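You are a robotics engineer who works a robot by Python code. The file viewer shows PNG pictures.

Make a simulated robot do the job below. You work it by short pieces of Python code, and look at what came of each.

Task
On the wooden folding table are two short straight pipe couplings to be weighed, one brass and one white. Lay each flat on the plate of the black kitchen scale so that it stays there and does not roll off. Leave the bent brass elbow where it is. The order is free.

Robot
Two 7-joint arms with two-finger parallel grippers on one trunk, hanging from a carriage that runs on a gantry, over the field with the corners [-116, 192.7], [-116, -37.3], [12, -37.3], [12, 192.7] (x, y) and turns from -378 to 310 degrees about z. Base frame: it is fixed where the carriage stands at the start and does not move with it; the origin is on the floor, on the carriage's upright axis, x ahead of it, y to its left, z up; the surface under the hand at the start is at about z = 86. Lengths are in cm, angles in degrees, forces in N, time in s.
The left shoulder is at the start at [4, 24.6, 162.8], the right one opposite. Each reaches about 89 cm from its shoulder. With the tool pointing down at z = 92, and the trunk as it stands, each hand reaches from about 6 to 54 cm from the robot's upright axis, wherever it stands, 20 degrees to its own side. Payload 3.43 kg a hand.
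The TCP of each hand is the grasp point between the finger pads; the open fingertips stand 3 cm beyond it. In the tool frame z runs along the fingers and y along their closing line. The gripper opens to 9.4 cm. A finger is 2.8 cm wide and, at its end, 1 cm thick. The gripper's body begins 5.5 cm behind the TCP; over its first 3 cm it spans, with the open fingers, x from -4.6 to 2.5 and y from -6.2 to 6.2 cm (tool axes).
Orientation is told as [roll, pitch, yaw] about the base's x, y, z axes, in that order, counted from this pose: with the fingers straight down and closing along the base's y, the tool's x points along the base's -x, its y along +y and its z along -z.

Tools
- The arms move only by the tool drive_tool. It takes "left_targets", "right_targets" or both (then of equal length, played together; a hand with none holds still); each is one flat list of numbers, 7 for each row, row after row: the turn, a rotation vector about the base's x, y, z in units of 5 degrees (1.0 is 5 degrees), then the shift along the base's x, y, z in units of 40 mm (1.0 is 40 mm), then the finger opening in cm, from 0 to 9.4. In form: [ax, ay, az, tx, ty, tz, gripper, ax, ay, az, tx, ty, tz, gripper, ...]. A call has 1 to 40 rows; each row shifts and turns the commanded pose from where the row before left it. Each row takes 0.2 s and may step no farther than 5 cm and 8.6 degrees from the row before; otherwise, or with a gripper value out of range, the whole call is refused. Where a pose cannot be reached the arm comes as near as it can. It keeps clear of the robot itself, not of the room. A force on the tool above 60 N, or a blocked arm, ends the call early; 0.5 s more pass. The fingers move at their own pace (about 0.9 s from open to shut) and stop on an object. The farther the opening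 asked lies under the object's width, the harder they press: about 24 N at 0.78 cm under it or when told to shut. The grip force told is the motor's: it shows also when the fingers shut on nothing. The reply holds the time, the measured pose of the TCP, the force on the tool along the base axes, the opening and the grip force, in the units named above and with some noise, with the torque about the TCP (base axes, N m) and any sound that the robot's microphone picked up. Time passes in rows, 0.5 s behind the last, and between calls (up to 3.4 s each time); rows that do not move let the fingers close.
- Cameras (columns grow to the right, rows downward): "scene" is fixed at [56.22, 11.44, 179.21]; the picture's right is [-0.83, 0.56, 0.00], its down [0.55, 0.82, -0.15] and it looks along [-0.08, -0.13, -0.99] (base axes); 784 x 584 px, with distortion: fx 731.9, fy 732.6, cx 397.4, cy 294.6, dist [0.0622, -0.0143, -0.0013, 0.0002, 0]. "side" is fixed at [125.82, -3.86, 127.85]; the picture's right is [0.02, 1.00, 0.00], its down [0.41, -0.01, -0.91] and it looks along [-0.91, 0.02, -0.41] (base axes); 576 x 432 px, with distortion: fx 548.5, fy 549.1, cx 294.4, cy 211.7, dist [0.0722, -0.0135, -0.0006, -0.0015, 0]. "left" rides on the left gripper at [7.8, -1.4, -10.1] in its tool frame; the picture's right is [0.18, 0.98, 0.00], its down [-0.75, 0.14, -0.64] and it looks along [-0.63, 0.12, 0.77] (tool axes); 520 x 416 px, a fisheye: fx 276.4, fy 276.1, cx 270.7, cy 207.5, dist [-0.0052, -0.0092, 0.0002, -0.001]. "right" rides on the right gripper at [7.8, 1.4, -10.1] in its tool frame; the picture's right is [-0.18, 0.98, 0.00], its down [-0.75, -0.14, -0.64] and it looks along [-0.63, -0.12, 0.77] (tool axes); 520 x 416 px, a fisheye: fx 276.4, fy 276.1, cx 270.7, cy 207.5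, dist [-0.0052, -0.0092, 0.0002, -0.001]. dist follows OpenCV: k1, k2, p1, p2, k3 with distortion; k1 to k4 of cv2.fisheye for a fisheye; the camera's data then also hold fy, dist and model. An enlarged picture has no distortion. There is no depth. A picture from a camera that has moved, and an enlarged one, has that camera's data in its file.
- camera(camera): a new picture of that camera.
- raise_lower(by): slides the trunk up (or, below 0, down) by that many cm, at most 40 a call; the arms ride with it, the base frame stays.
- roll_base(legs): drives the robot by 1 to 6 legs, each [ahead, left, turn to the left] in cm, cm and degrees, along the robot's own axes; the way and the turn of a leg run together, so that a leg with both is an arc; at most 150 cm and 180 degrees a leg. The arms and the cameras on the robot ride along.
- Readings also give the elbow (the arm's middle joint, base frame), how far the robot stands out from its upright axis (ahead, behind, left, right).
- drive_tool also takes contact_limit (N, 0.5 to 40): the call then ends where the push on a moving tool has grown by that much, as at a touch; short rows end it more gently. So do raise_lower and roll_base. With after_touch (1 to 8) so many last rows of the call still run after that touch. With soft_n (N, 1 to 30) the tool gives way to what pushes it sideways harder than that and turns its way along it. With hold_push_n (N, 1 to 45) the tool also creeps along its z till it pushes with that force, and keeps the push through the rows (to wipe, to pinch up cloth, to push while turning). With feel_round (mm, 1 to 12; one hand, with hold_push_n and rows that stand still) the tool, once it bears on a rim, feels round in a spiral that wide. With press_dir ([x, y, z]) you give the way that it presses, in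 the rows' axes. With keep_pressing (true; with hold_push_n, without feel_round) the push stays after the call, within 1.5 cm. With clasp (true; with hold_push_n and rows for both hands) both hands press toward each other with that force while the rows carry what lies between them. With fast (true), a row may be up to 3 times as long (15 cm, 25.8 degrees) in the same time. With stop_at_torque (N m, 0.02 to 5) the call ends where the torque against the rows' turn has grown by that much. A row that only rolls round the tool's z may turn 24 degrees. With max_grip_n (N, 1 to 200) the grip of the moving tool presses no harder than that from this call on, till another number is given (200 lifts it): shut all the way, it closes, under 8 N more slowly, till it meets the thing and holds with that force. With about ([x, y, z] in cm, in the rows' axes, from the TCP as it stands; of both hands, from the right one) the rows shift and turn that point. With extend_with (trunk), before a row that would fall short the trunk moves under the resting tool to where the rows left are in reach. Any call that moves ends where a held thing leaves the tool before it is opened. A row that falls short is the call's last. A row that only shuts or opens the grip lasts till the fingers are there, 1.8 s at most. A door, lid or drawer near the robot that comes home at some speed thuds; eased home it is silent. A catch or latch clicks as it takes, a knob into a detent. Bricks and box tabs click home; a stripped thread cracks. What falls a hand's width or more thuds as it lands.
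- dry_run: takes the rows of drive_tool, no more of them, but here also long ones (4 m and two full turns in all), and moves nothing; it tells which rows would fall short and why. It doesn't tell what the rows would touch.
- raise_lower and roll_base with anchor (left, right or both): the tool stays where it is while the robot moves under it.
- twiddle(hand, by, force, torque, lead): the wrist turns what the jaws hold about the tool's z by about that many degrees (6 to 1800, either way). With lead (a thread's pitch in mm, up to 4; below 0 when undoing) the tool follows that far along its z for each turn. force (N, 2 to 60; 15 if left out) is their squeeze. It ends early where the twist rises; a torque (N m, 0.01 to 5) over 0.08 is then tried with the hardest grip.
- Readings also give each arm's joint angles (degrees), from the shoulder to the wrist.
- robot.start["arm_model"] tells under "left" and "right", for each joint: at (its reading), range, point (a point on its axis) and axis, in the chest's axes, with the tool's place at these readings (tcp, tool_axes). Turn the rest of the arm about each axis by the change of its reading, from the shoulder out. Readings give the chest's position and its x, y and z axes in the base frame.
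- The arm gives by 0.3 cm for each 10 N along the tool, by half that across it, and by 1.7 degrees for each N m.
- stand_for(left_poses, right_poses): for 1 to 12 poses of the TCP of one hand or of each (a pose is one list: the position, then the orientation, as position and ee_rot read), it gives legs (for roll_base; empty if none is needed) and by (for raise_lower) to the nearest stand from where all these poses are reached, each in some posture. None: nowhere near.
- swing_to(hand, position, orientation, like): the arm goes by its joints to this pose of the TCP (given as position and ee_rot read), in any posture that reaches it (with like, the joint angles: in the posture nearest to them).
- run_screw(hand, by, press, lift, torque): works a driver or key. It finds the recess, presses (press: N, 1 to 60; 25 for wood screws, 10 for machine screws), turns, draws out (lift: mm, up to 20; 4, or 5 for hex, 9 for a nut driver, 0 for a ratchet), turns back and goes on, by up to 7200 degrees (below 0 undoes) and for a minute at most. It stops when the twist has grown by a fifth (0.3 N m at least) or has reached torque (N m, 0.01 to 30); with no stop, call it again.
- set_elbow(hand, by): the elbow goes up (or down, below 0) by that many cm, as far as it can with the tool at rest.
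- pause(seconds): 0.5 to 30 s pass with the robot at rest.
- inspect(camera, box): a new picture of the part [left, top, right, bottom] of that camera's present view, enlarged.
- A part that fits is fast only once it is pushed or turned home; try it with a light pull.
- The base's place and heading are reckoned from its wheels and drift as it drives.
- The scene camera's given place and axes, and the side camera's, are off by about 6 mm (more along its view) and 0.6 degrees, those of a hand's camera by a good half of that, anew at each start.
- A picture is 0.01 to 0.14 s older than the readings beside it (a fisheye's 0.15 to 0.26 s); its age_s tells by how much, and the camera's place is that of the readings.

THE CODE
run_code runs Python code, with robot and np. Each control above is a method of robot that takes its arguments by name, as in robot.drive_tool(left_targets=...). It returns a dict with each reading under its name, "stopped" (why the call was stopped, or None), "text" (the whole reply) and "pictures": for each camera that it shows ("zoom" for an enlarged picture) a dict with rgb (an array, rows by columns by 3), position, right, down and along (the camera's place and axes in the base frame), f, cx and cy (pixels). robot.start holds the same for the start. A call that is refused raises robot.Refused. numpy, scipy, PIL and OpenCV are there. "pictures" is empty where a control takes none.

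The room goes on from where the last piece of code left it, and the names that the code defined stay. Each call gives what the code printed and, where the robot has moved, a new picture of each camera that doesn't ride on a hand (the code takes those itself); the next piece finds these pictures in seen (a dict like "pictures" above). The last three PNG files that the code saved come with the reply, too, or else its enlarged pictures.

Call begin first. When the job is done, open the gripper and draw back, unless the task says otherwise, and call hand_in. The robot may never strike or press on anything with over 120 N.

Request:
begin()

```text
The code runs in /workdir/runs/start0.
time: 0.0
left_position: [51.08, 19.52, 115.61]
left_ee_rot: [-0.1, 0.0, 0.0]
left_contact_force: [0.7, 0.3, -0.1]
left_ft_torque: [-0.04, -0.02, 0.02]
left_gripper_width: 9.4
left_finger_force: 0.1
left_joint angles: [14.4, -1.4, -6.4, 86.6, 1.3, -101.1, 5.3]
left_elbow: [15.47, 23.39, 130.76]
right_position: [49.75, -21.24, 113.86]
right_ee_rot: [0.0, 0.0, 0.0]
right_contact_force: [0.3, -0.7, -0.1]
right_ft_torque: [0.01, 0.0, 0.01]
right_gripper_width: 9.41
right_finger_force: 0.0
right_joint angles: [11.3, -0.6, -4.8, 87.9, 2.1, -99.2, 2.7]
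right_elbow: [13.75, -23.77, 130.07]
trunk travel left (down, up): [-78.1, 0.0]
robot x, y, heading: [0.27, -0.31, -0.1]
stands out: [55.9, 9.4, 30.5, 30.4]
chest position: [0.03, 0.1, 162.92]
chest axes: [[1.0, 0.0, 0.0], [0.0, 1.0, 0.0], [0.0, 0.0, 1.0]]
at 0 s; pictures: scene, side
```

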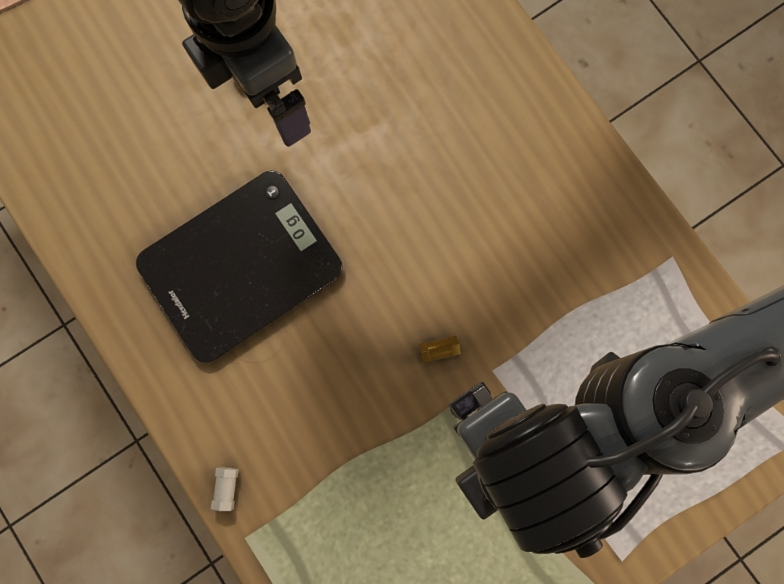

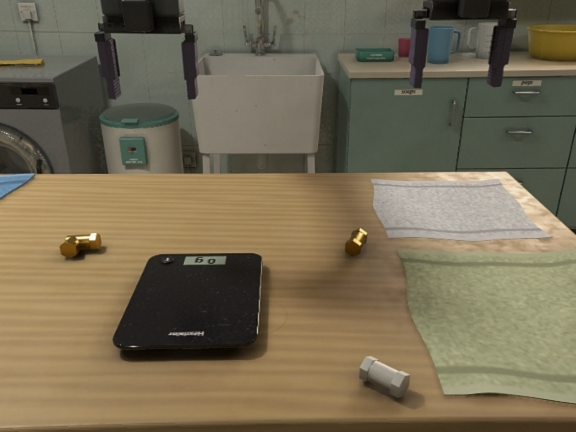

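```python
from PIL import Image
import cv2
print(robot.start.keys())
for k,v in robot.start['pictures'].items():
    print(k,{a:b for a,b in v.items() if a!='rgb'})
def save(p,n): Image.fromarray(np.asarray(p['rgb']).astype(np.uint8)).save(n)
z1=robot.inspect(camera='scene',box=[390,310,490,385])['pictures']['zoom']
z2=robot.inspect(camera='scene',box=[175,452,275,527])['pictures']['zoom']
z3=robot.inspect(camera='scene',box=[100,150,400,375])['pictures']['zoom']
save(z1,'a.png');save(z2,'b.png');save(z3,'c.png')
print({a:b for a,b in z1.items() if a!='rgb'},z1['rgb'].shape)
```

```text
dict_keys(['stopped', 'text', 'time', 'left_position', 'left_ee_rot', 'left_contact_force', 'left_ft_torque', 'left_gripper_width', 'left_finger_force', 'left_joint angles', 'left_elbow', 'right_position', 'right_ee_rot', 'right_contact_force', 'right_ft_torque', 'right_gripper_width', 'right_finger_force', 'right_joint angles', 'right_elbow', 'trunk travel left (down, up)', 'robot x, y, heading', 'stands out', 'chest position', 'chest axes', 'pictures', 'arm_model'])
scene {'position': array([ 56.22,  11.44, 179.21]), 'right': array([-0.8308,  0.5566,  0.    ]), 'down': array([ 0.5501,  0.8212, -0.1519]), 'along': array([-0.0845, -0.1262, -0.9884]), 'f': 731.9, 'cx': 397.4, 'cy': 294.6, 'fy': 732.6, 'dist': array([ 0.0622, -0.0143, -0.0013,  0.0002,  0.    ]), 'model': 'radial', 'age_s': 0.101}
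right {'position': array([ 41.93, -19.95, 123.86]), 'right': array([ 1.849e-01,  9.827e-01, -9.000e-04]), 'down': array([ 0.7542, -0.1412,  0.6412]), 'along': array([ 0.63  , -0.1193, -0.7674]), 'f': 276.4, 'cx': 270.7, 'cy': 207.5, 'fy': 276.1, 'dist': array([-0.0052, -0.0092,  0.0002, -0.001 ]), 'model': 'fisheye', 'age_s': 0.2}
left {'position': array([ 43.53,  18.14, 125.66]), 'right': array([-1.843e-01,  9.829e-01, -4.000e-04]), 'down': array([0.7541, 0.1417, 0.6413]), 'along': array([ 0.6303,  0.1179, -0.7673]), 'f': 276.4, 'cx': 270.7, 'cy': 207.5, 'fy': 276.1, 'dist': array([-0.0052, -0.0092,  0.0002, -0.001 ]), 'model': 'fisheye', 'age_s': 0.227}
side {'position': array([125.82,  -3.86, 127.85]), 'right': array([0.0174, 0.9998, 0.    ]), 'down': array([ 0.4098, -0.0071, -0.9121]), 'along': array([-0.912 ,  0.0159, -0.4099]), 'f': 548.5, 'cx': 294.4, 'cy': 211.7, 'fy': 549.1, 'dist': array([ 0.0722, -0.0135, -0.0006, -0.0015,  0.    ]), 'model': 'radial', 'age_s': 0.045}
{'position': array([ 56.22,  11.44, 179.21]), 'right': array([-0.8308,  0.5566,  0.    ]), 'down': array([ 0.5501,  0.8212, -0.1519]), 'along': array([-0.0845, -0.1262, -0.9884]), 'f': 5714.3, 'cx': 59.6, 'cy': -120.1, 'age_s': 0.101} (585, 784, 3)
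at 0 s; pictures: a.png, b.png, c.png
```

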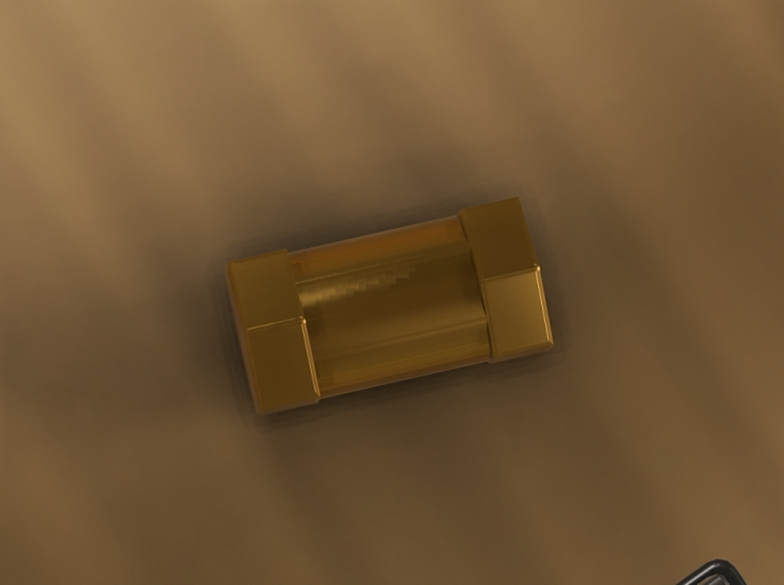

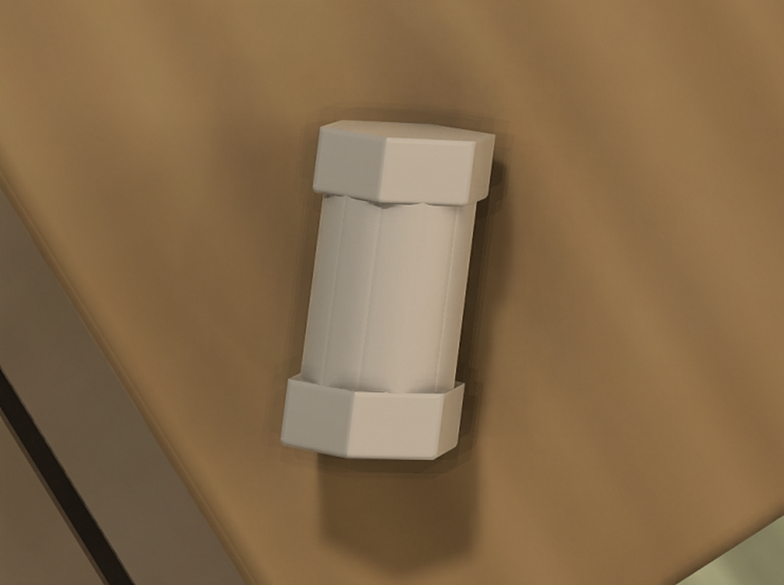

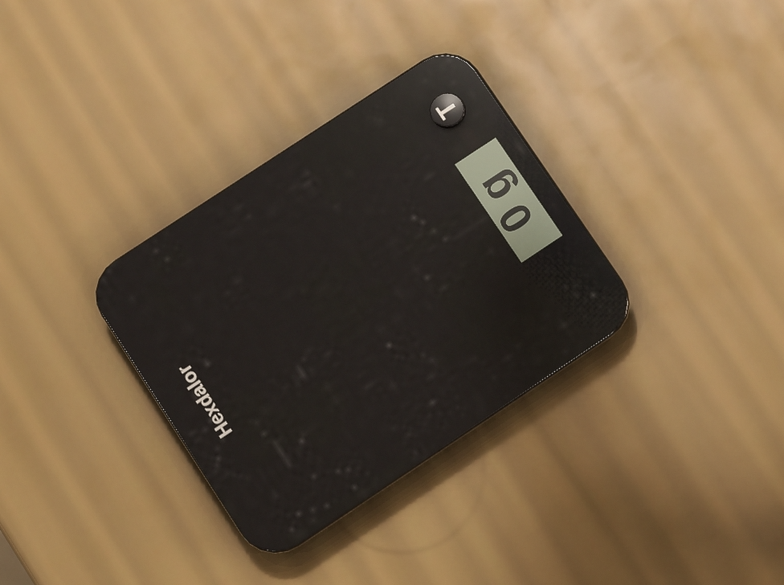

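```python
s1=robot.inspect(camera='side',box=[316,212,396,272])['pictures']['zoom']
s2=robot.inspect(camera='side',box=[344,347,424,407])['pictures']['zoom']
s3=robot.inspect(camera='side',box=[40,200,280,380])['pictures']['zoom']
save(s1,'a.png');save(s2,'b.png');save(s3,'c.png')
```

```text
at 0 s; pictures: a.png, b.png, c.png
```

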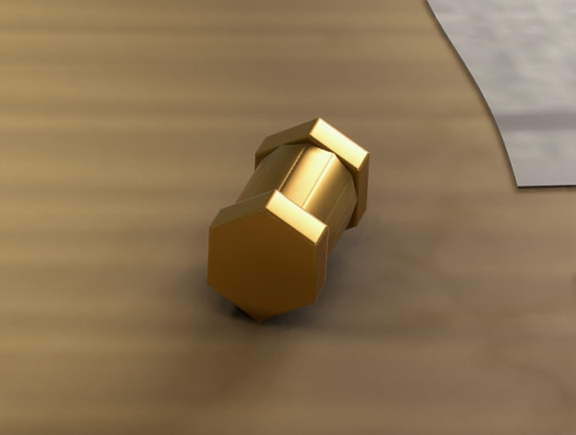

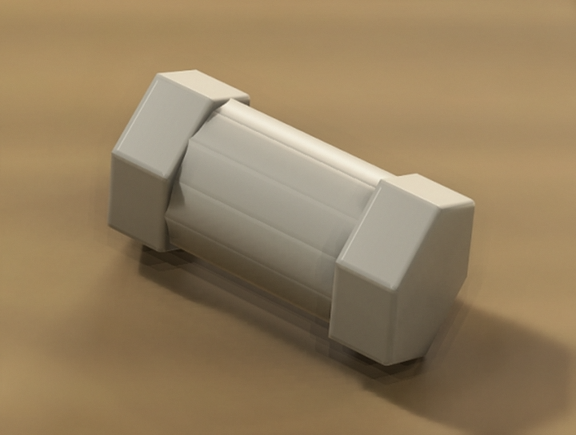

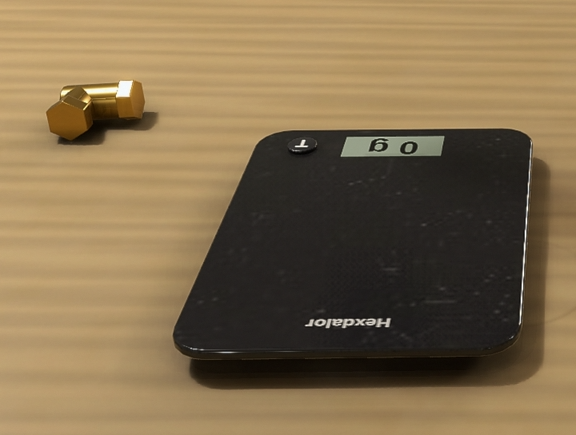

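```python
def ray(p,u,v):
    fx=p['f'];fy=p.get('fy',fx)
    K=np.array([[fx,0,p['cx']],[0,fy,p['cy']],[0,0,1.]])
    pt=np.array([[[u,v]]],float)
    if p.get('model')=='fisheye': x,y=cv2.fisheye.undistortPoints(pt,K,np.array(p['dist'],float))[0,0]
    elif 'dist' in p: x,y=cv2.undistortPoints(pt,K,np.array(p['dist'],float))[0,0]
    else: x,y=(u-p['cx'])/fx,(v-p['cy'])/fy
    d=x*np.array(p['right'])+y*np.array(p['down'])+np.array(p['along'])
    return np.array(p['position'],float),d/np.linalg.norm(d)
def onz(p,u,v,z):
    o,d=ray(p,u,v); return o+d*(z-o[2])/d[2]
def tri(*obs):
    A=np.zeros((3,3));b=np.zeros(3);rs=[]
    for p,u,v in obs:
        o,d=ray(p,u,v);M=np.eye(3)-np.outer(d,d);A+=M;b+=M@o;rs.append((o,M))
    X=np.linalg.solve(A,b)
    return X.round(2),[round(float(np.linalg.norm(M@(X-o))),2) for o,M in rs]
def proj(p,X):
    v=np.array(X,float)-np.array(p['position'])
    c=np.array([v@np.array(p['right']),v@np.array(p['down']),v@np.array(p['along'])])
    fx=p['f'];fy=p.get('fy',fx)
    K=np.array([[fx,0,p['cx']],[0,fy,p['cy']],[0,0,1.]])
    if p.get('model')=='fisheye': return cv2.fisheye.projectPoints(c.reshape(1,1,3),np.zeros(3),np.zeros(3),K,np.array(p['dist'],float))[0][0,0]
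    return cv2.projectPoints(c.reshape(1,1,3),np.zeros(3),np.zeros(3),K,np.array(p.get('dist',np.zeros(5)),float))[0][0,0]
print('brass top ridge near (side cam)',tri((z1,248,328),(s1,275,190)))
print('brass top ridge far',tri((z1,538,265),(s1,320,118)))
print('white ridge a',tri((z2,386,138),(s2,161,73)), tri((z2,349,456),(s2,442,206)))
print('white ridge b',tri((z2,472,141),(s2,161,73)), tri((z2,435,459),(s2,442,206)))
print('T',tri((z3,447,110),(s3,302,144)))
print('disp',tri((z3,497,138),(s3,346,136)),tri((z3,455,163),(s3,341,157)),tri((z3,521,262),(s3,441,156)),tri((z3,562,236),(s3,444,136)))
print('logo',tri((z3,205,402),(s3,348,323)))
L=robot.camera(camera='left')['pictures']['left'];R=robot.camera(camera='right')['pictures']['right']
save(L,'a.png');save(R,'b.png')
print(robot.start['arm_model'])
```

```text
brass top ridge near (side cam) (array([49.96,  7.14, 89.12]), [0.39, 0.39])
brass top ridge far (array([45.53,  8.77, 88.67]), [0.47, 0.47])
white ridge a (array([77.45,  5.41, 88.61]), [0.56, 0.56]) (array([80.4 ,  9.12, 88.55]), [0.57, 0.57])
white ridge b (array([76.51,  5.87, 87.8 ]), [0.84, 0.84]) (array([79.49,  9.64, 87.72]), [0.83, 0.83])
T (array([ 54.43, -20.77,  88.04]), [0.57, 0.57])
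disp (array([ 53.12, -18.29,  87.85]), [0.61, 0.61]) (array([ 55.53, -18.3 ,  87.76]), [0.51, 0.51]) (array([ 55.49, -12.29,  87.76]), [0.53, 0.53]) (array([ 53.12, -12.3 ,  87.81]), [0.57, 0.57])
logo (array([ 71.97, -15.1 ,  87.78]), [0.65, 0.65])
{'left': {'at': [14.41, -1.39, -6.39, 86.59, 1.3, -101.07, 5.26], 'range': [[-66.0, 170.0], [-23.0, 147.0], [-147.0, 147.0], [2.0, 144.0], [-84.0, 84.0], [-115.0, 115.0], [-172.0, 172.0]], 'point': [[4.0, 17.32, 0.0], [4.0, 24.62, 0.0], [6.53, 24.37, -9.84], [15.44, 23.45, -32.02], [43.63, 20.21, -29.66], [51.27, 19.5, -28.16], [51.27, 19.5, -33.66]], 'axis': [[0.0, -1.0, 0.0], [0.9685, 0.0, 0.2489], [-0.2488, 0.0243, 0.9683], [-0.1139, -0.9935, -0.0044], [-0.1911, 0.0176, 0.9814], [-0.0917, -0.9958, 0.0], [0.0, 0.0, 1.0]], 'slides': [False, False, False, False, False, False, False], 'tcp': [51.27, 19.5, -47.16], 'tool_axes': [[-1.0, 0.0, 0.0], [0.0, 1.0, 0.0], [0.0, 0.0, -1.0]]}, 'right': {'at': [11.26, -0.6, -4.76, 87.93, 2.14, -99.21, 2.68], 'range': [[-66.0, 170.0], [-23.0, 147.0], [-147.0, 147.0], [2.0, 144.0], [-84.0, 84.0], [-115.0, 115.0], [-172.0, 172.0]], 'point': [[4.0, -17.32, 0.0], [4.0, -24.62, 0.0], [5.98, -24.51, -9.97], [13.67, -24.0, -32.61], [42.01, -21.62, -31.17], [49.72, -21.26, -29.92], [49.72, -21.26, -35.42]], 'axis': [[0.0, -1.0, 0.0], [-0.9808, 0.0, -0.1952], [0.1952, 0.0105, -0.9807], [0.0835, -0.9965, 0.006], [0.1599, 0.0075, -0.9871], [0.0467, -0.9989, 0.0], [0.0, 0.0, -1.0]], 'slides': [False, False, False, False, False, False, False], 'tcp': [49.72, -21.26, -48.92], 'tool_axes': [[-1.0, 0.0, 0.0], [0.0, 1.0, 0.0], [0.0, 0.0, -1.0]]}}
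at 0 s; pictures: a.png, b.png
```

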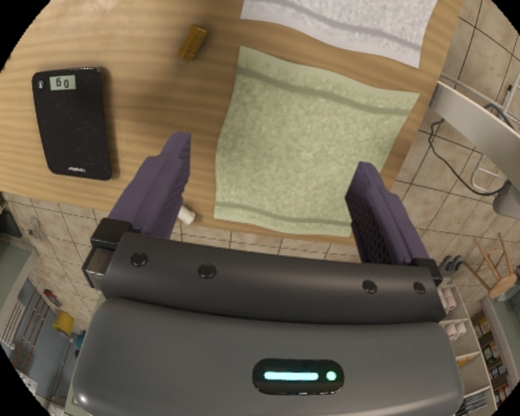

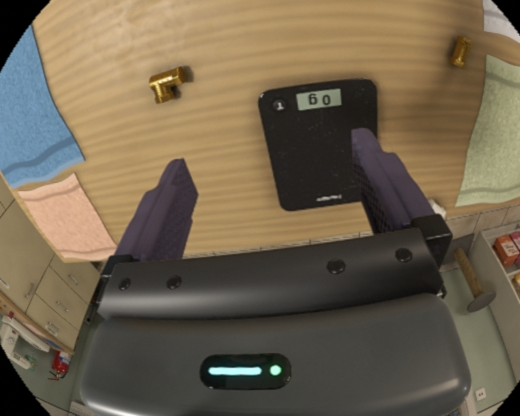

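```python
for uv in [(445,54),(630,300),(270,552),(97,290)]: print(onz(z3,*uv,87.8).round(1))
S0=robot.start['pictures']['scene']
for uv in [(520,0),(700,230),(0,200),(235,570)]: print('table edge',onz(S0,*uv,86).round(1))
poses=[[47.7,8,89,0,0,-20],[47.7,8,102,0,0,-20],[79,7.3,89,0,0,51],[79,7.3,102,0,0,51],[60.5,-15,91,0,0,0],[68,-15,91,0,0,0],[68,-15,102,0,0,0]]
print(robot.stand_for(left_poses=poses)['text'])
print(robot.stand_for(right_poses=poses)['text'])
```

```text
[ 52.9 -22.7  87.8]
[52.1 -7.2 87.8]
[73.1 -6.5 87.8]
[ 73.4 -22.1  87.8]
table edge [ 12.  -24.7  86. ]
table edge [11.1 14.3 86. ]
table edge [ 84.  -39.3  86. ]
table edge [83.2 16.6 86. ]
legs: [[11.72, -7.5, 0.0], [0.0, 0.0, -15.0]]
by: -50.0
legs: [[11.72, 7.5, 0.0], [0.0, 0.0, 30.0]]
by: -50.0
at 0 s; pictures: scene, side
```

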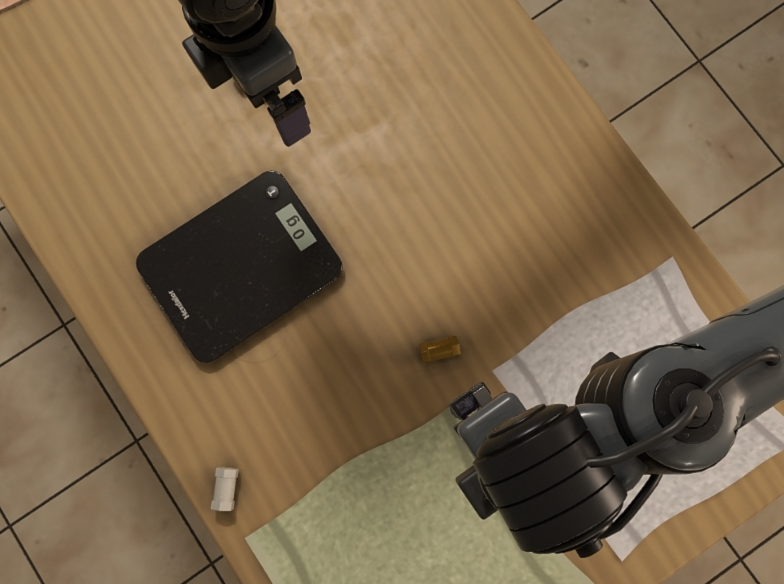

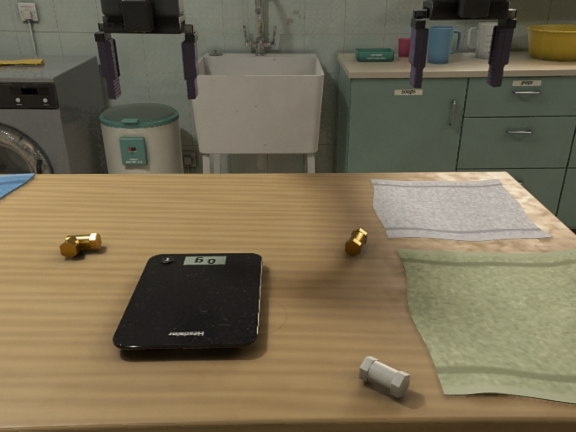

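```python
from scipy.spatial.transform import Rotation as Rot
from scipy.optimize import least_squares
AM=robot.start['arm_model']
R0=np.diag([-1.,1,-1])
def fk(h,q):
    m=AM[h];Rr=np.eye(3);t=np.zeros(3);pts=[]
    for i in range(7):
        a=np.array(m['axis'][i]);p=np.array(m['point'][i])
        pts.append(Rr@p+t)
        Ri=Rot.from_rotvec(a/np.linalg.norm(a)*np.radians(q[i]-m['at'][i])).as_matrix()
        t=Rr@(p-Ri@p)+t;Rr=Rr@Ri
    return Rr@np.array(m['tcp'])+t,Rr,pts
def ik(h,pose,stand):
    bx,by,hd,cz=stand
    Rb=Rot.from_euler('z',hd,degrees=True).as_matrix()
    P=Rb.T@(np.array(pose[:3])-[bx,by,cz]);Rt=Rb.T@Rot.from_euler('xyz',pose[3:],degrees=True).as_matrix()
    m=AM[h];lo,hi=np.array(m['range']).T;q0=np.array(m['at'])
    def f(q):
        p,Rr,_=fk(h,q);return np.r_[p-P,30*Rot.from_matrix(Rr@Rt.T).as_rotvec(),0.002*(q-q0)]
    r=least_squares(f,q0,bounds=(lo+3,hi-3))
    return round(float(np.linalg.norm(r.fun[:6])),2),r.x.round(0),(Rb@fk(h,r.x)[2][3]+[bx,by,cz]).round(0)
for st in [(11,-20,-25,140),(11,-20,-35,143),(11,-15,-35,140),(11,-25,-20,135)]:
    print(st)
    for p in poses: print('  ',p,*ik('left',p,st))
```

```text
(11, -20, -25, 140)
   [47.7, 8, 89, 0, 0, -20] 0.0 [-19. -19.  42. 121.  -5. -94. -35.] [ 13.  -4. 108.]
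   [47.7, 8, 102, 0, 0, -20] 1.61 [ -19.  -17.   40.  139.    0. -112.  -38.] [ 14.  -3. 108.]
   [79, 7.3, 89, 0, 0, 51] 0.0 [ 25.  13.  27.  61.  20. -89.  27.] [ 44.   2. 112.]
   [79, 7.3, 102, 0, 0, 51] 0.0 [  24.   19.   20.   79.   23. -110.   28.] [ 44.   5. 112.]
   [60.5, -15, 91, 0, 0, 0] 0.0 [  -1.    2.   -2.  102.   10. -101.   17.] [ 28.   0. 106.]
   [68, -15, 91, 0, 0, 0] 0.0 [ 11.   2.   2.  88.   9. -99.  13.] [ 34.  -2. 107.]
   [68, -15, 102, 0, 0, 0] 1.69 [  14.    1.    5.  100.    0. -112.   20.] [ 35.  -3. 108.]
(11, -20, -35, 143)
   [47.7, 8, 89, 0, 0, -20] 0.01 [-18. -20.  45. 117.  46. -89. -80.] [ 16.  -5. 111.]
   [47.7, 8, 102, 0, 0, -20] 0.0 [ -21.  -20.   51.  138.   14. -110.  -51.] [ 15.  -4. 112.]
   [79, 7.3, 89, 0, 0, 51] 0.0 [ 18.  15.  41.  64.  19. -87.  24.] [ 44.  -0. 113.]
   [79, 7.3, 102, 0, 0, 51] 0.0 [  14.   20.   35.   83.   24. -108.   24.] [ 44.   3. 113.]
   [60.5, -15, 91, 0, 0, 0] 0.0 [ -8.   0.   9. 104.  12. -97.  14.] [ 27.  -1. 109.]
   [68, -15, 91, 0, 0, 0] 0.0 [  4.   2.  14.  92.  11. -96.  10.] [ 34.  -3. 109.]
   [68, -15, 102, 0, 0, 0] 0.45 [   6.    2.   17.  106.    0. -112.   18.] [ 35.  -4. 110.]
(11, -15, -35, 140)
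   [47.7, 8, 89, 0, 0, -20] 0.0 [-27. -20.  35. 125.  23. -92. -48.] [ 12.   2. 110.]
   [47.7, 8, 102, 0, 0, -20] 1.81 [ -30.   -9.   32.  141.   23. -112.  -39.] [ 14.   8. 110.]
   [79, 7.3, 89, 0, 0, 51] 0.0 [ 17.  13.  34.  71.  24. -93.  26.] [ 43.   4. 110.]
   [79, 7.3, 102, 0, 0, 51] 0.22 [  18.   15.   37.   89.    1. -112.   46.] [ 45.   4. 110.]
   [60.5, -15, 91, 0, 0, 0] 0.0 [  -4.    3.    1.  105.   14. -102.   21.] [ 30.   4. 106.]
   [68, -15, 91, 0, 0, 0] 0.0 [   7.    3.    7.   93.   12. -100.   16.] [ 36.   1. 107.]
   [68, -15, 102, 0, 0, 0] 2.15 [   9.    2.   11.  105.    0. -112.   24.] [ 36.  -1. 107.]
(11, -25, -20, 135)
   [47.7, 8, 89, 0, 0, -20] 0.0 [ -15.  -14.   43.  125.   -1. -104.  -44.] [ 15.  -7. 102.]
   [47.7, 8, 102, 0, 0, -20] 5.32 [ -16.  -15.   43.  141.    0. -112.  -45.] [ 15.  -7. 102.]
   [79, 7.3, 89, 0, 0, 51] 0.0 [ 29.  16.  23.  62.  19. -95.  25.] [ 44.   0. 108.]
   [79, 7.3, 102, 0, 0, 51] 0.75 [  32.   17.   26.   77.    0. -112.   40.] [ 45.   1. 109.]
   [60.5, -15, 91, 0, 0, 0] 0.0 [   1.    2.   -1.  108.    7. -109.   14.] [ 27.  -3. 101.]
   [68, -15, 91, 0, 0, 0] 0.0 [  13.    3.    2.   93.    7. -107.   10.] [ 34.  -5. 103.]
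   [68, -15, 102, 0, 0, 0] 4.8 [  16.    1.    5.  103.    0. -112.   15.] [ 35.  -6. 103.]
at 0 s; pictures: none, as the robot has not moved
```

```python
def show(r,h='left'):
    print('stopped:',r['stopped'],'| t',r['time'],'| pos',r[h+'_position'],'rot',r[h+'_ee_rot'],'F',r[h+'_contact_force'],'w',r[h+'_gripper_width'],'grip',r[h+'_finger_force'],'q',r[h+'_joint angles'],'elb',r[h+'_elbow'])
r=robot.roll_base(legs=[[10.5,-20,0],[0,0,-33]])
print(r['text'])
```

```text
time: 3.4
left_position: [64.37, -31.07, 115.6]
left_ee_rot: [0.1, 0.1, -32.6]
left_contact_force: [-0.2, 0.6, -0.2]
left_ft_torque: [0.0, 0.01, 0.04]
left_gripper_width: 9.4
left_finger_force: 0.0
left_joint angles: [14.4, -1.4, -6.4, 86.6, 1.3, -101.1, 5.3]
left_elbow: [36.22, -8.37, 130.72]
right_position: [41.26, -64.56, 113.86]
right_ee_rot: [-0.1, 0.0, -32.5]
right_contact_force: [0.6, -1.1, 0.0]
right_ft_torque: [-0.02, 0.05, -0.02]
right_gripper_width: 9.41
right_finger_force: 0.0
right_joint angles: [11.2, -0.6, -4.7, 87.9, 2.1, -99.2, 2.7]
right_elbow: [9.19, -47.52, 130.36]
trunk travel left (down, up): [-78.1, 0.0]
robot x, y, heading: [10.8, -20.18, -32.5]
stands out: [55.9, 9.4, 30.5, 30.4]
chest position: [10.73, -20.02, 162.77]
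chest axes: [[0.8428, -0.5382, 0.0], [0.5382, 0.8428, 0.0001], [0.0, -0.0001, 1.0]]
at 3 s; pictures: scene, side
```

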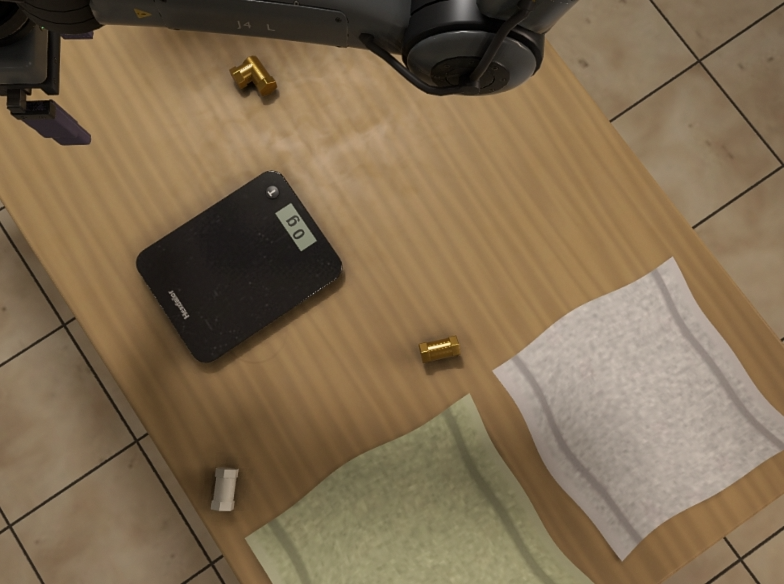

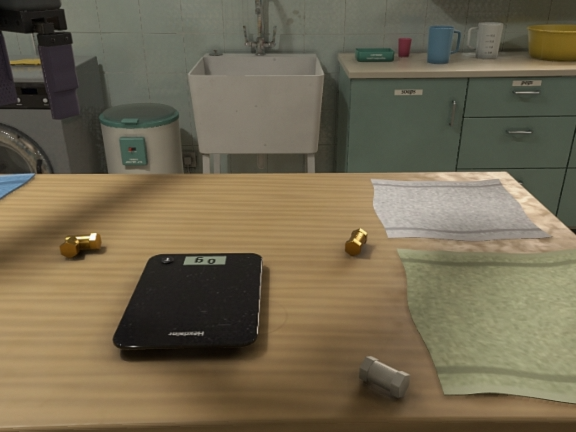

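```python
state={'r':r}
def rows_to(h,pos,rot,g,step=3.0,astep=6.0,n=None):
    r=state['r']
    p0=np.array(r[h+'_position']);Ra=Rot.from_euler('xyz',r[h+'_ee_rot'],degrees=True)
    Rb=Ra if rot is None else Rot.from_euler('xyz',rot,degrees=True)
    dv=np.degrees((Rb*Ra.inv()).as_rotvec());dp=np.array(pos,float)-p0
    if n is None: n=max(1,int(np.ceil(max(np.linalg.norm(dp)/step,np.linalg.norm(dv)/astep))))
    return [list(dv/n/5)+list(dp/n/4)+[g] for _ in range(n)]
def flat(rows): return [float(x) for row in rows for x in row]
def drive(h,rows,**kw):
    r=robot.drive_tool(**{h+'_targets':flat(rows)},**kw);state['r']=r;show(r,h);return r
def go(pos,rot,g,h='left',step=3.0,astep=6.0,**kw):
    return drive(h,rows_to(h,pos,rot,g,step,astep),**kw)
def hold(g,n=3,h='left',**kw): return drive(h,[[0,0,0,0,0,0,g]]*n,**kw)
def dry(pos,rot,h='left'):
    print(robot.dry_run(**{h+'_targets':flat(rows_to(h,pos,rot,9.4))})['text'])
rows=[[0,0,0,0,0,0.5,9.4]]*3
print(robot.dry_run(left_targets=flat(rows),right_targets=flat(rows))['text'])
r=robot.drive_tool(left_targets=flat(rows),right_targets=flat(rows));state['r']=r;show(r);show(r,'right')
r=robot.raise_lower(by=-17);state['r']=r;print(r['text'])
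```

```text
left hand would fall short: row 3 (row 3: the arm would meet the robot's body; short by 1.0 cm and 0.0 degrees; another posture of the arm reaches the last pose; with extend_with the robot looks for a place from which the rows are in reach)
right hand would fall short: row 3 (row 3: the arm would meet the robot's body; short by 1.0 cm and 0.0 degrees; another posture of the arm reaches the last pose; with extend_with the robot looks for a place from which the rows are in reach)
stopped: None | t 6.1 | pos [64.4, -31.0, 120.54] rot [0.1, 0.1, -32.6] F [0.0, 0.9, 0.2] w 9.4 grip 0.0 q [17.7, -10.2, 9.4, 90.4, -37.6, -110.6, 29.7] elb [35.42, -13.02, 132.28]
stopped: None | t 6.1 | pos [41.02, -64.45, 118.81] rot [0.0, -0.1, -32.6] F [-0.4, 0.2, -0.4] w 9.41 grip 0.0 q [14.3, -8.9, 10.3, 92.6, -36.4, -108.8, 27.0] elb [12.52, -44.76, 130.84]
time: 8.8
left_position: [64.43, -30.8, 103.68]
left_ee_rot: [0.1, 0.1, -32.6]
left_contact_force: [-0.1, -0.1, 0.2]
left_ft_torque: [0.02, -0.03, 0.02]
left_gripper_width: 9.4
left_finger_force: 0.1
left_joint angles: [17.9, -10.5, 10.0, 90.2, -39.0, -110.8, 30.6]
left_elbow: [35.4, -13.0, 115.15]
right_position: [41.0, -64.49, 102.07]
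right_ee_rot: [0.0, -0.1, -32.6]
right_contact_force: [-0.8, -0.3, 0.1]
right_ft_torque: [0.0, -0.01, 0.0]
right_gripper_width: 9.41
right_finger_force: 0.1
right_joint angles: [14.6, -9.5, 11.3, 92.4, -38.9, -109.1, 28.5]
right_elbow: [13.05, -44.57, 114.1]
trunk travel left (down, up): [-61.1, 17.0]
robot x, y, heading: [10.8, -20.18, -32.5]
stands out: [56.5, 9.4, 31.3, 31.2]
chest position: [10.67, -19.78, 145.79]
chest axes: [[0.8426, -0.5385, 0.0001], [0.5385, 0.8426, 0.0], [0.0, 0.0, 1.0]]
at 9 s; pictures: scene, side
```

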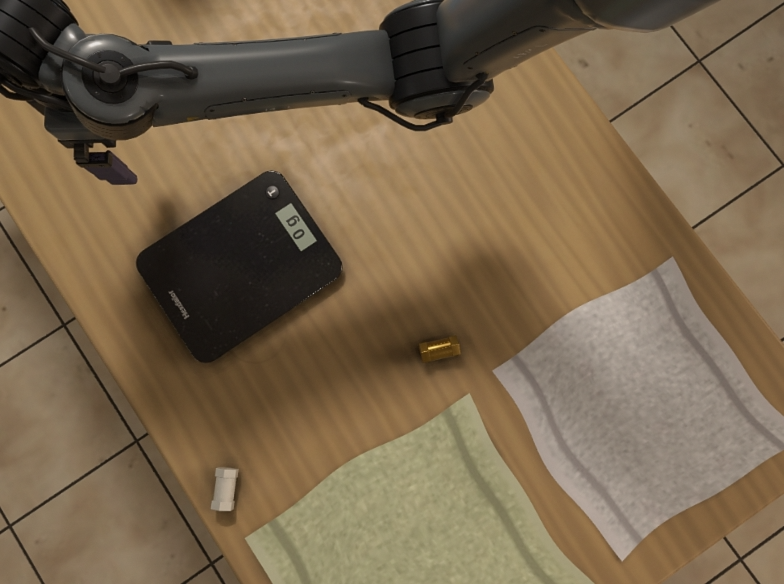

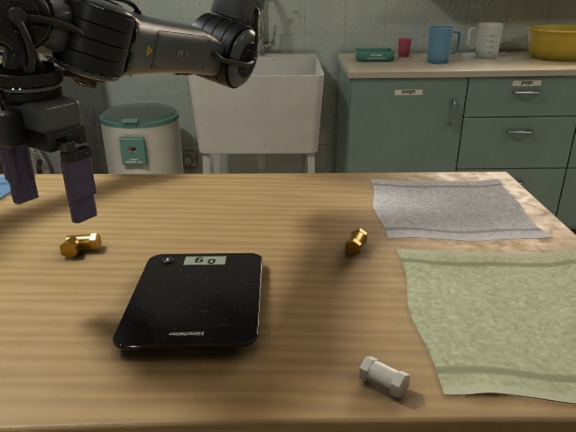

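```python
dry([63,-15,100],[0,0,0])
```

```text
every row is in reach
at 9 s; pictures: scene, side
```

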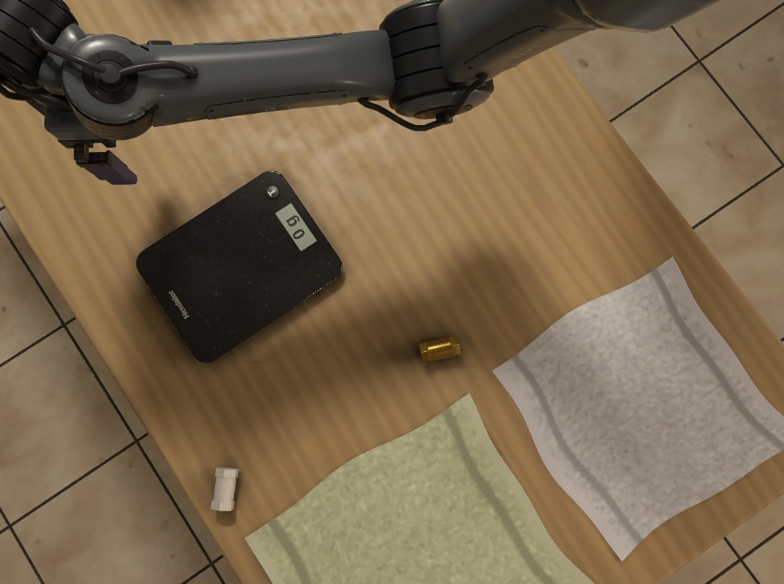

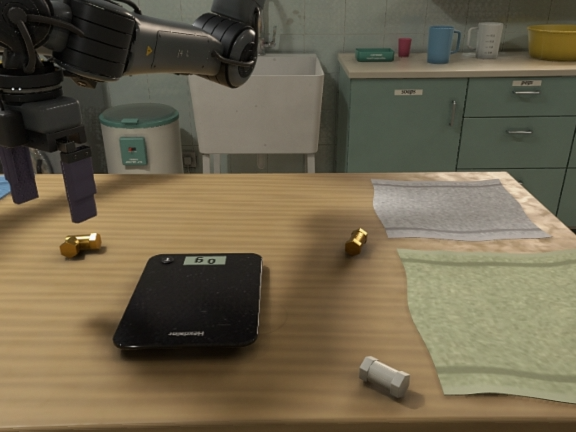

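```python
def cam(n='left',fn=None,sc=2):
    p=robot.camera(camera=n)['pictures'][n]
    if fn: Image.fromarray(np.asarray(p['rgb']).astype(np.uint8)).resize((p['rgb'].shape[1]*sc,p['rgb'].shape[0]*sc),Image.LANCZOS).save(fn)
    return p
go([63,-15,100],[0,0,0],9.4)
LS=cam('left','a.png')
dry([47.7,8,99],[0,0,-20])
```

```text
stopped: None | t 10.5 | pos [62.94, -15.12, 99.93] rot [-0.1, -0.1, 0.1] F [-0.5, 0.6, 0.2] w 9.4 grip 0.0 q [2.8, -8.3, 23.9, 106.0, -30.5, -107.4, 38.2] elb [29.13, -7.02, 112.03]
left hand would fall short: row 3, 4, 5, 6, 7, 8, 9, 10 (row 3: the arm would meet the robot's body; short by 0.7 cm and 1.0 degrees; another posture of the arm reaches the last pose; with extend_with the robot looks for a place from which the rows are in reach)
at 10 s; pictures: scene, side, a.png
```

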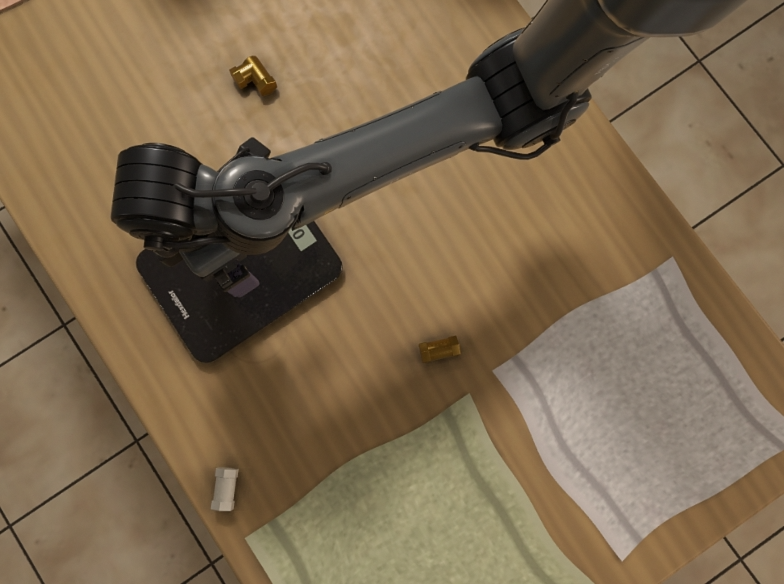

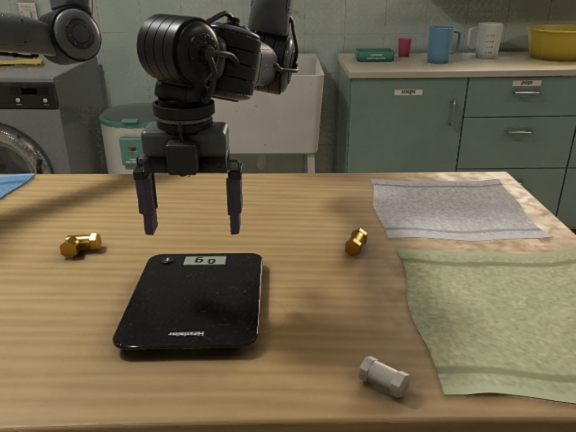

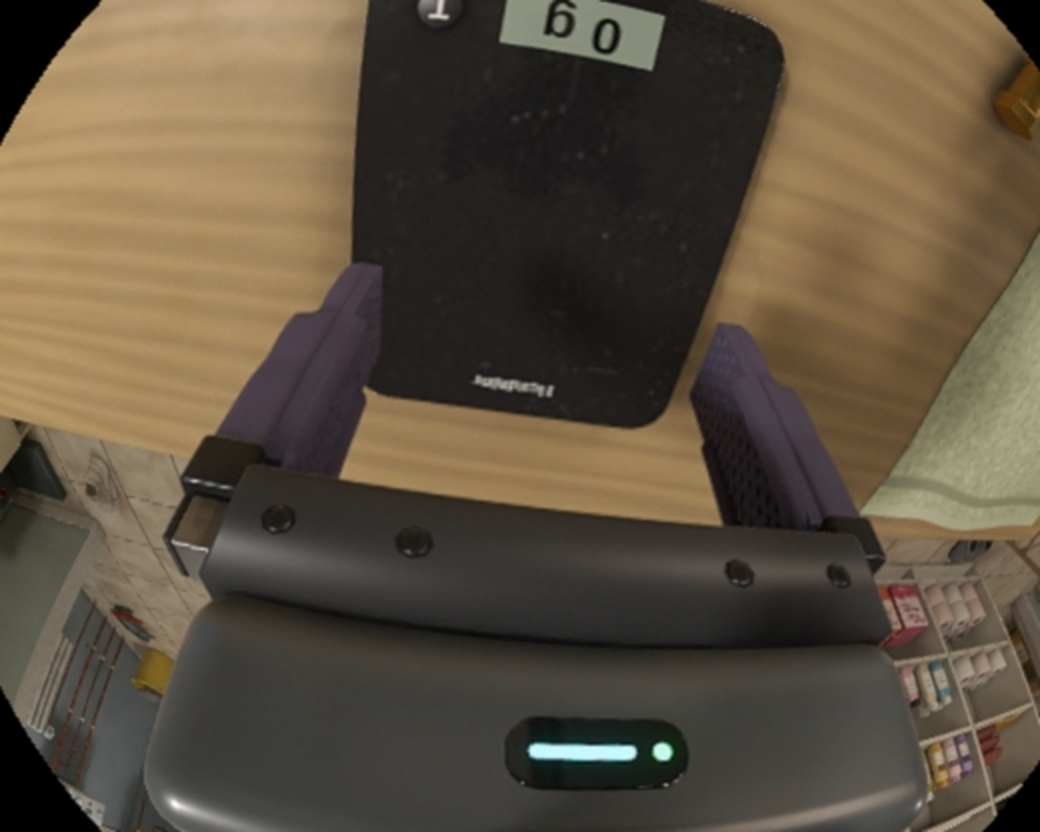

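```python
print(onz(LS,501/2,42/2,87.8),onz(LS,653/2,70/2,87.8),onz(LS,513/2,385/2,87.8))
for z in (97,95,93): 
    print(z);dry([47.7,8,z],[0,0,-20])
for st in [(10.7,-19.8,-32.5,146),(10.7,-19.8,-32.5,152)]:
    print(st)
    for p in poses: print('  ',p,*ik('left',p,st))
```

```text
[ 55.83115098 -17.97475522  87.8       ] [ 55.73125202 -12.12579799  87.8       ] [ 71.77568842 -14.89287844  87.8       ]
97
left hand would fall short: row 4, 5, 6, 7, 8, 9, 10 (row 4: the arm would meet the robot's body; short by 2.8 cm and 2.0 degrees; another posture of the arm reaches the last pose; with extend_with the robot looks for a place from which the rows are in reach)
95
left hand would fall short: row 4, 5, 6, 7, 8, 9, 10 (row 4: the arm would meet the robot's body; short by 0.8 cm and 1.0 degrees; another posture of the arm reaches the last pose; with extend_with the robot looks for a place from which the rows are in reach)
93
left hand would fall short: row 7 (row 7: the arm would meet the robot's body; short by 2.6 cm and 2.0 degrees; another posture of the arm reaches the last pose; with extend_with the robot looks for a place from which the rows are in reach)
(10.7, -19.8, -32.5, 146)
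   [47.7, 8, 89, 0, 0, -20] 0.04 [-12. -20.  45. 109.  58. -84. -94.] [ 18.  -7. 114.]
   [47.7, 8, 102, 0, 0, -20] 0.0 [ -21.  -20.   47.  133.   10. -105.  -47.] [ 14.  -4. 115.]
   [79, 7.3, 89, 0, 0, 51] 0.0 [ 21.  15.  39.  55.  16. -81.  27.] [ 45.   0. 117.]
   [79, 7.3, 102, 0, 0, 51] 0.0 [  17.   18.   32.   78.   24. -103.   24.] [ 44.   2. 117.]
   [60.5, -15, 91, 0, 0, 0] 0.0 [ -5.  -0.   7.  97.  12. -92.  14.] [ 27.  -1. 112.]
   [68, -15, 91, 0, 0, 0] 0.0 [  6.   1.  12.  84.  10. -91.  11.] [ 34.  -4. 113.]
   [68, -15, 102, 0, 0, 0] 0.0 [   7.    4.    9.  100.   10. -108.   13.] [ 35.  -2. 113.]
(10.7, -19.8, -32.5, 152)
   [47.7, 8, 89, 0, 0, -20] 0.0 [-21. -15.  51. 100. -27. -74. -13.] [ 15.  -1. 120.]
   [47.7, 8, 102, 0, 0, -20] 0.0 [-22. -20.  44. 124.  19. -95. -54.] [ 14.  -4. 121.]
   [79, 7.3, 89, 0, 0, 51] 0.0 [ 26.  19.  40.  36.   8. -67.  33.] [ 48.   1. 125.]
   [79, 7.3, 102, 0, 0, 51] 0.0 [ 19.  15.  35.  69.  22. -93.  24.] [ 44.   1. 122.]
   [60.5, -15, 91, 0, 0, 0] 0.0 [ -4.  -2.   9.  86.  10. -82.  13.] [ 28.  -2. 118.]
   [68, -15, 91, 0, 0, 0] 0.0 [  8.   1.  14.  73.   7. -81.  12.] [ 35.  -4. 119.]
   [68, -15, 102, 0, 0, 0] 0.0 [  6.   3.  10.  92.  11. -99.  11.] [ 34.  -3. 119.]
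at 10 s; pictures: scene, side
```

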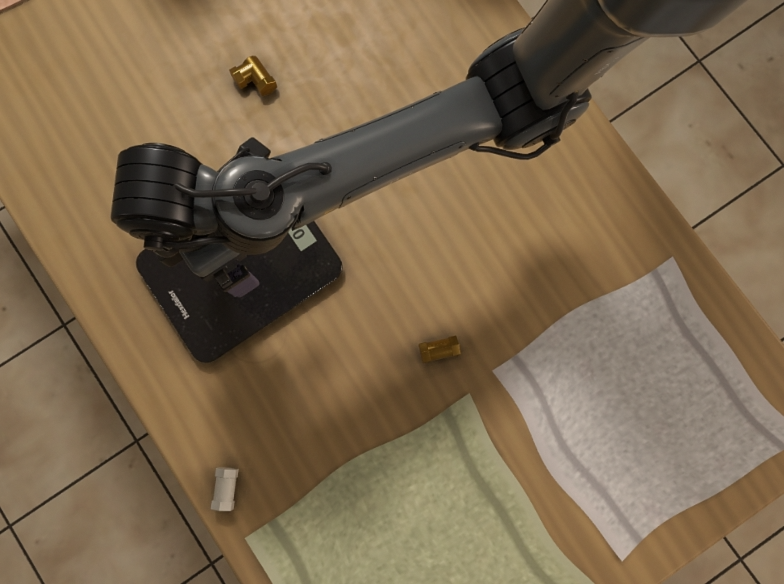

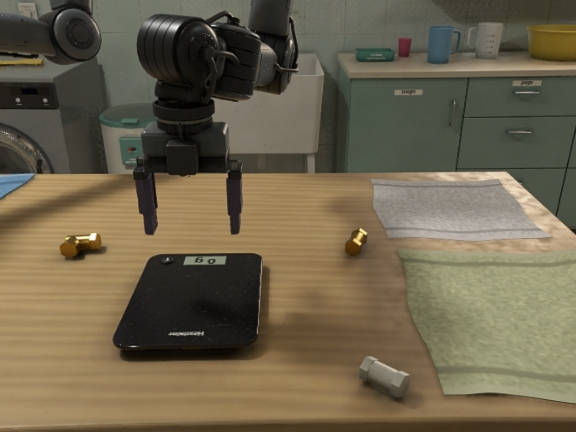

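```python
t=robot.dry_run(left_targets=flat(rows_to('left',[78.9,7.3,98],[0,0,51.5],9.4)))['text'];print(t)
if 'every row' in t:
    go([78.9,7.3,98],[0,0,51.5],9.4)
    LW=cam('left','a.png')
```

```text
every row is in reach
stopped: None | t 12.9 | pos [79.08, 7.3, 97.8] rot [0.0, 0.1, 51.6] F [0.1, -0.4, -0.2] w 9.4 grip 0.0 q [18.1, 15.3, 41.9, 72.9, -9.6, -96.6, 49.7] elb [43.36, 1.34, 116.03]
at 13 s; pictures: scene, side, a.png
```

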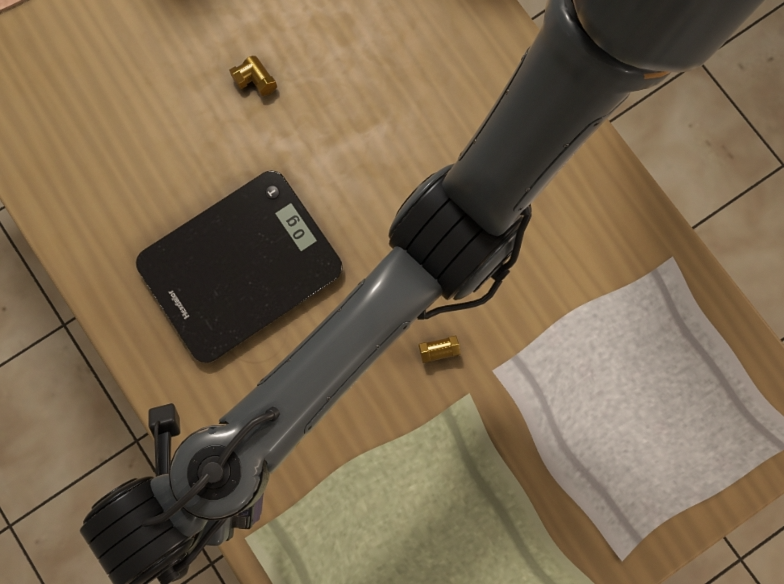

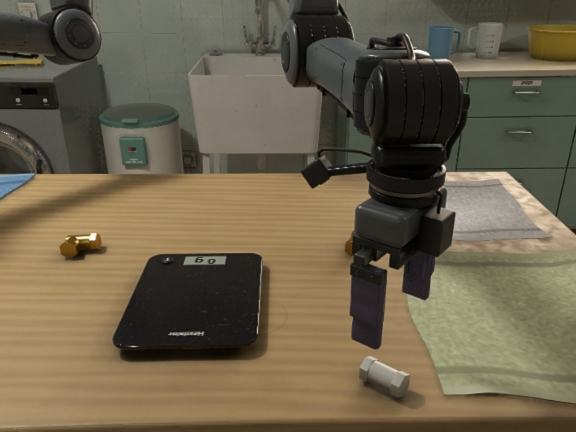

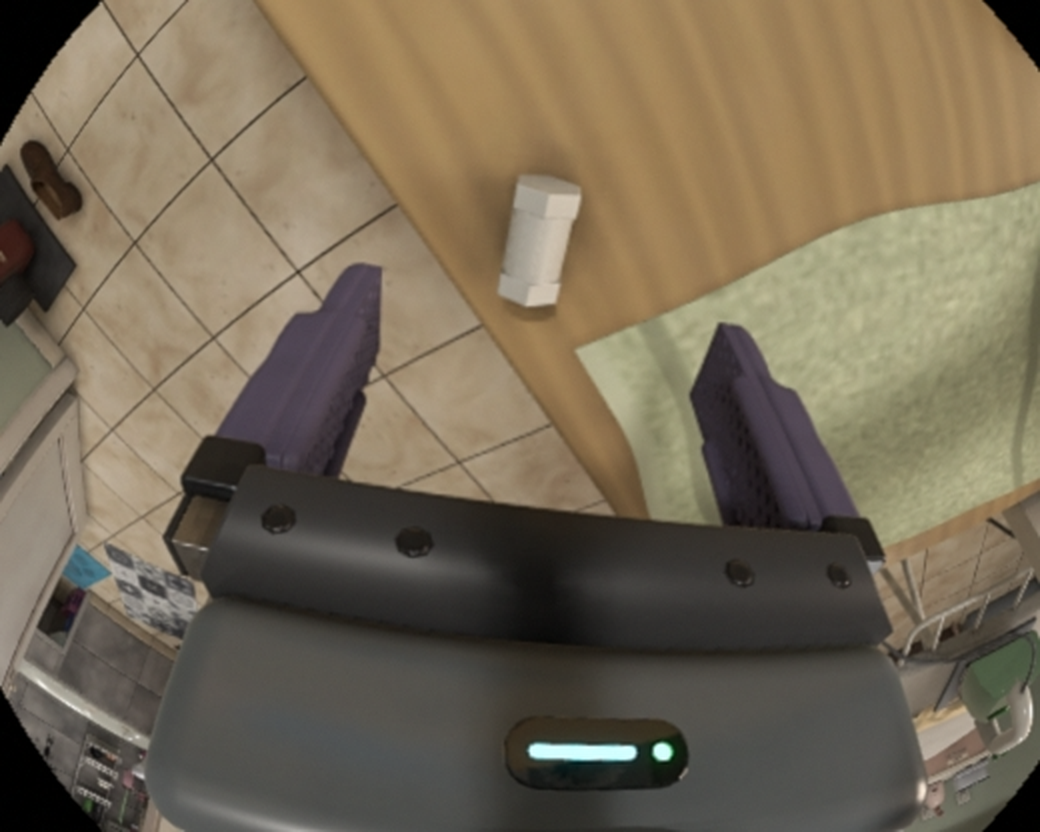

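```python
def zoom(c,box,fn=None):
    p=robot.inspect(camera=c,box=[int(b) for b in box])['pictures']['zoom']
    if fn: save(p,fn)
    return p
w1=zoom('left',[215,78,325,166],'a.png')
go([78.9,7.3,93.5],[0,0,51.5],6.0)
p=cam('left','c.png')
u,v=proj(p,[78.9,7.3,87.4]);print(u,v)
w2=zoom('left',[u-75,v-60,u+75,v+60],'b.png')
```

```text
stopped: None | t 13.9 | pos [78.93, 7.18, 93.63] rot [0.2, -0.2, 51.1] F [0.0, -0.8, -0.5] w 6.0 grip 0.1 q [17.3, 15.9, 40.5, 66.3, -8.9, -89.6, 49.6] elb [43.39, 1.96, 115.99]
271.1401918885827 138.84603535538238
at 14 s; pictures: scene, side, a.png, c.png, b.png
```

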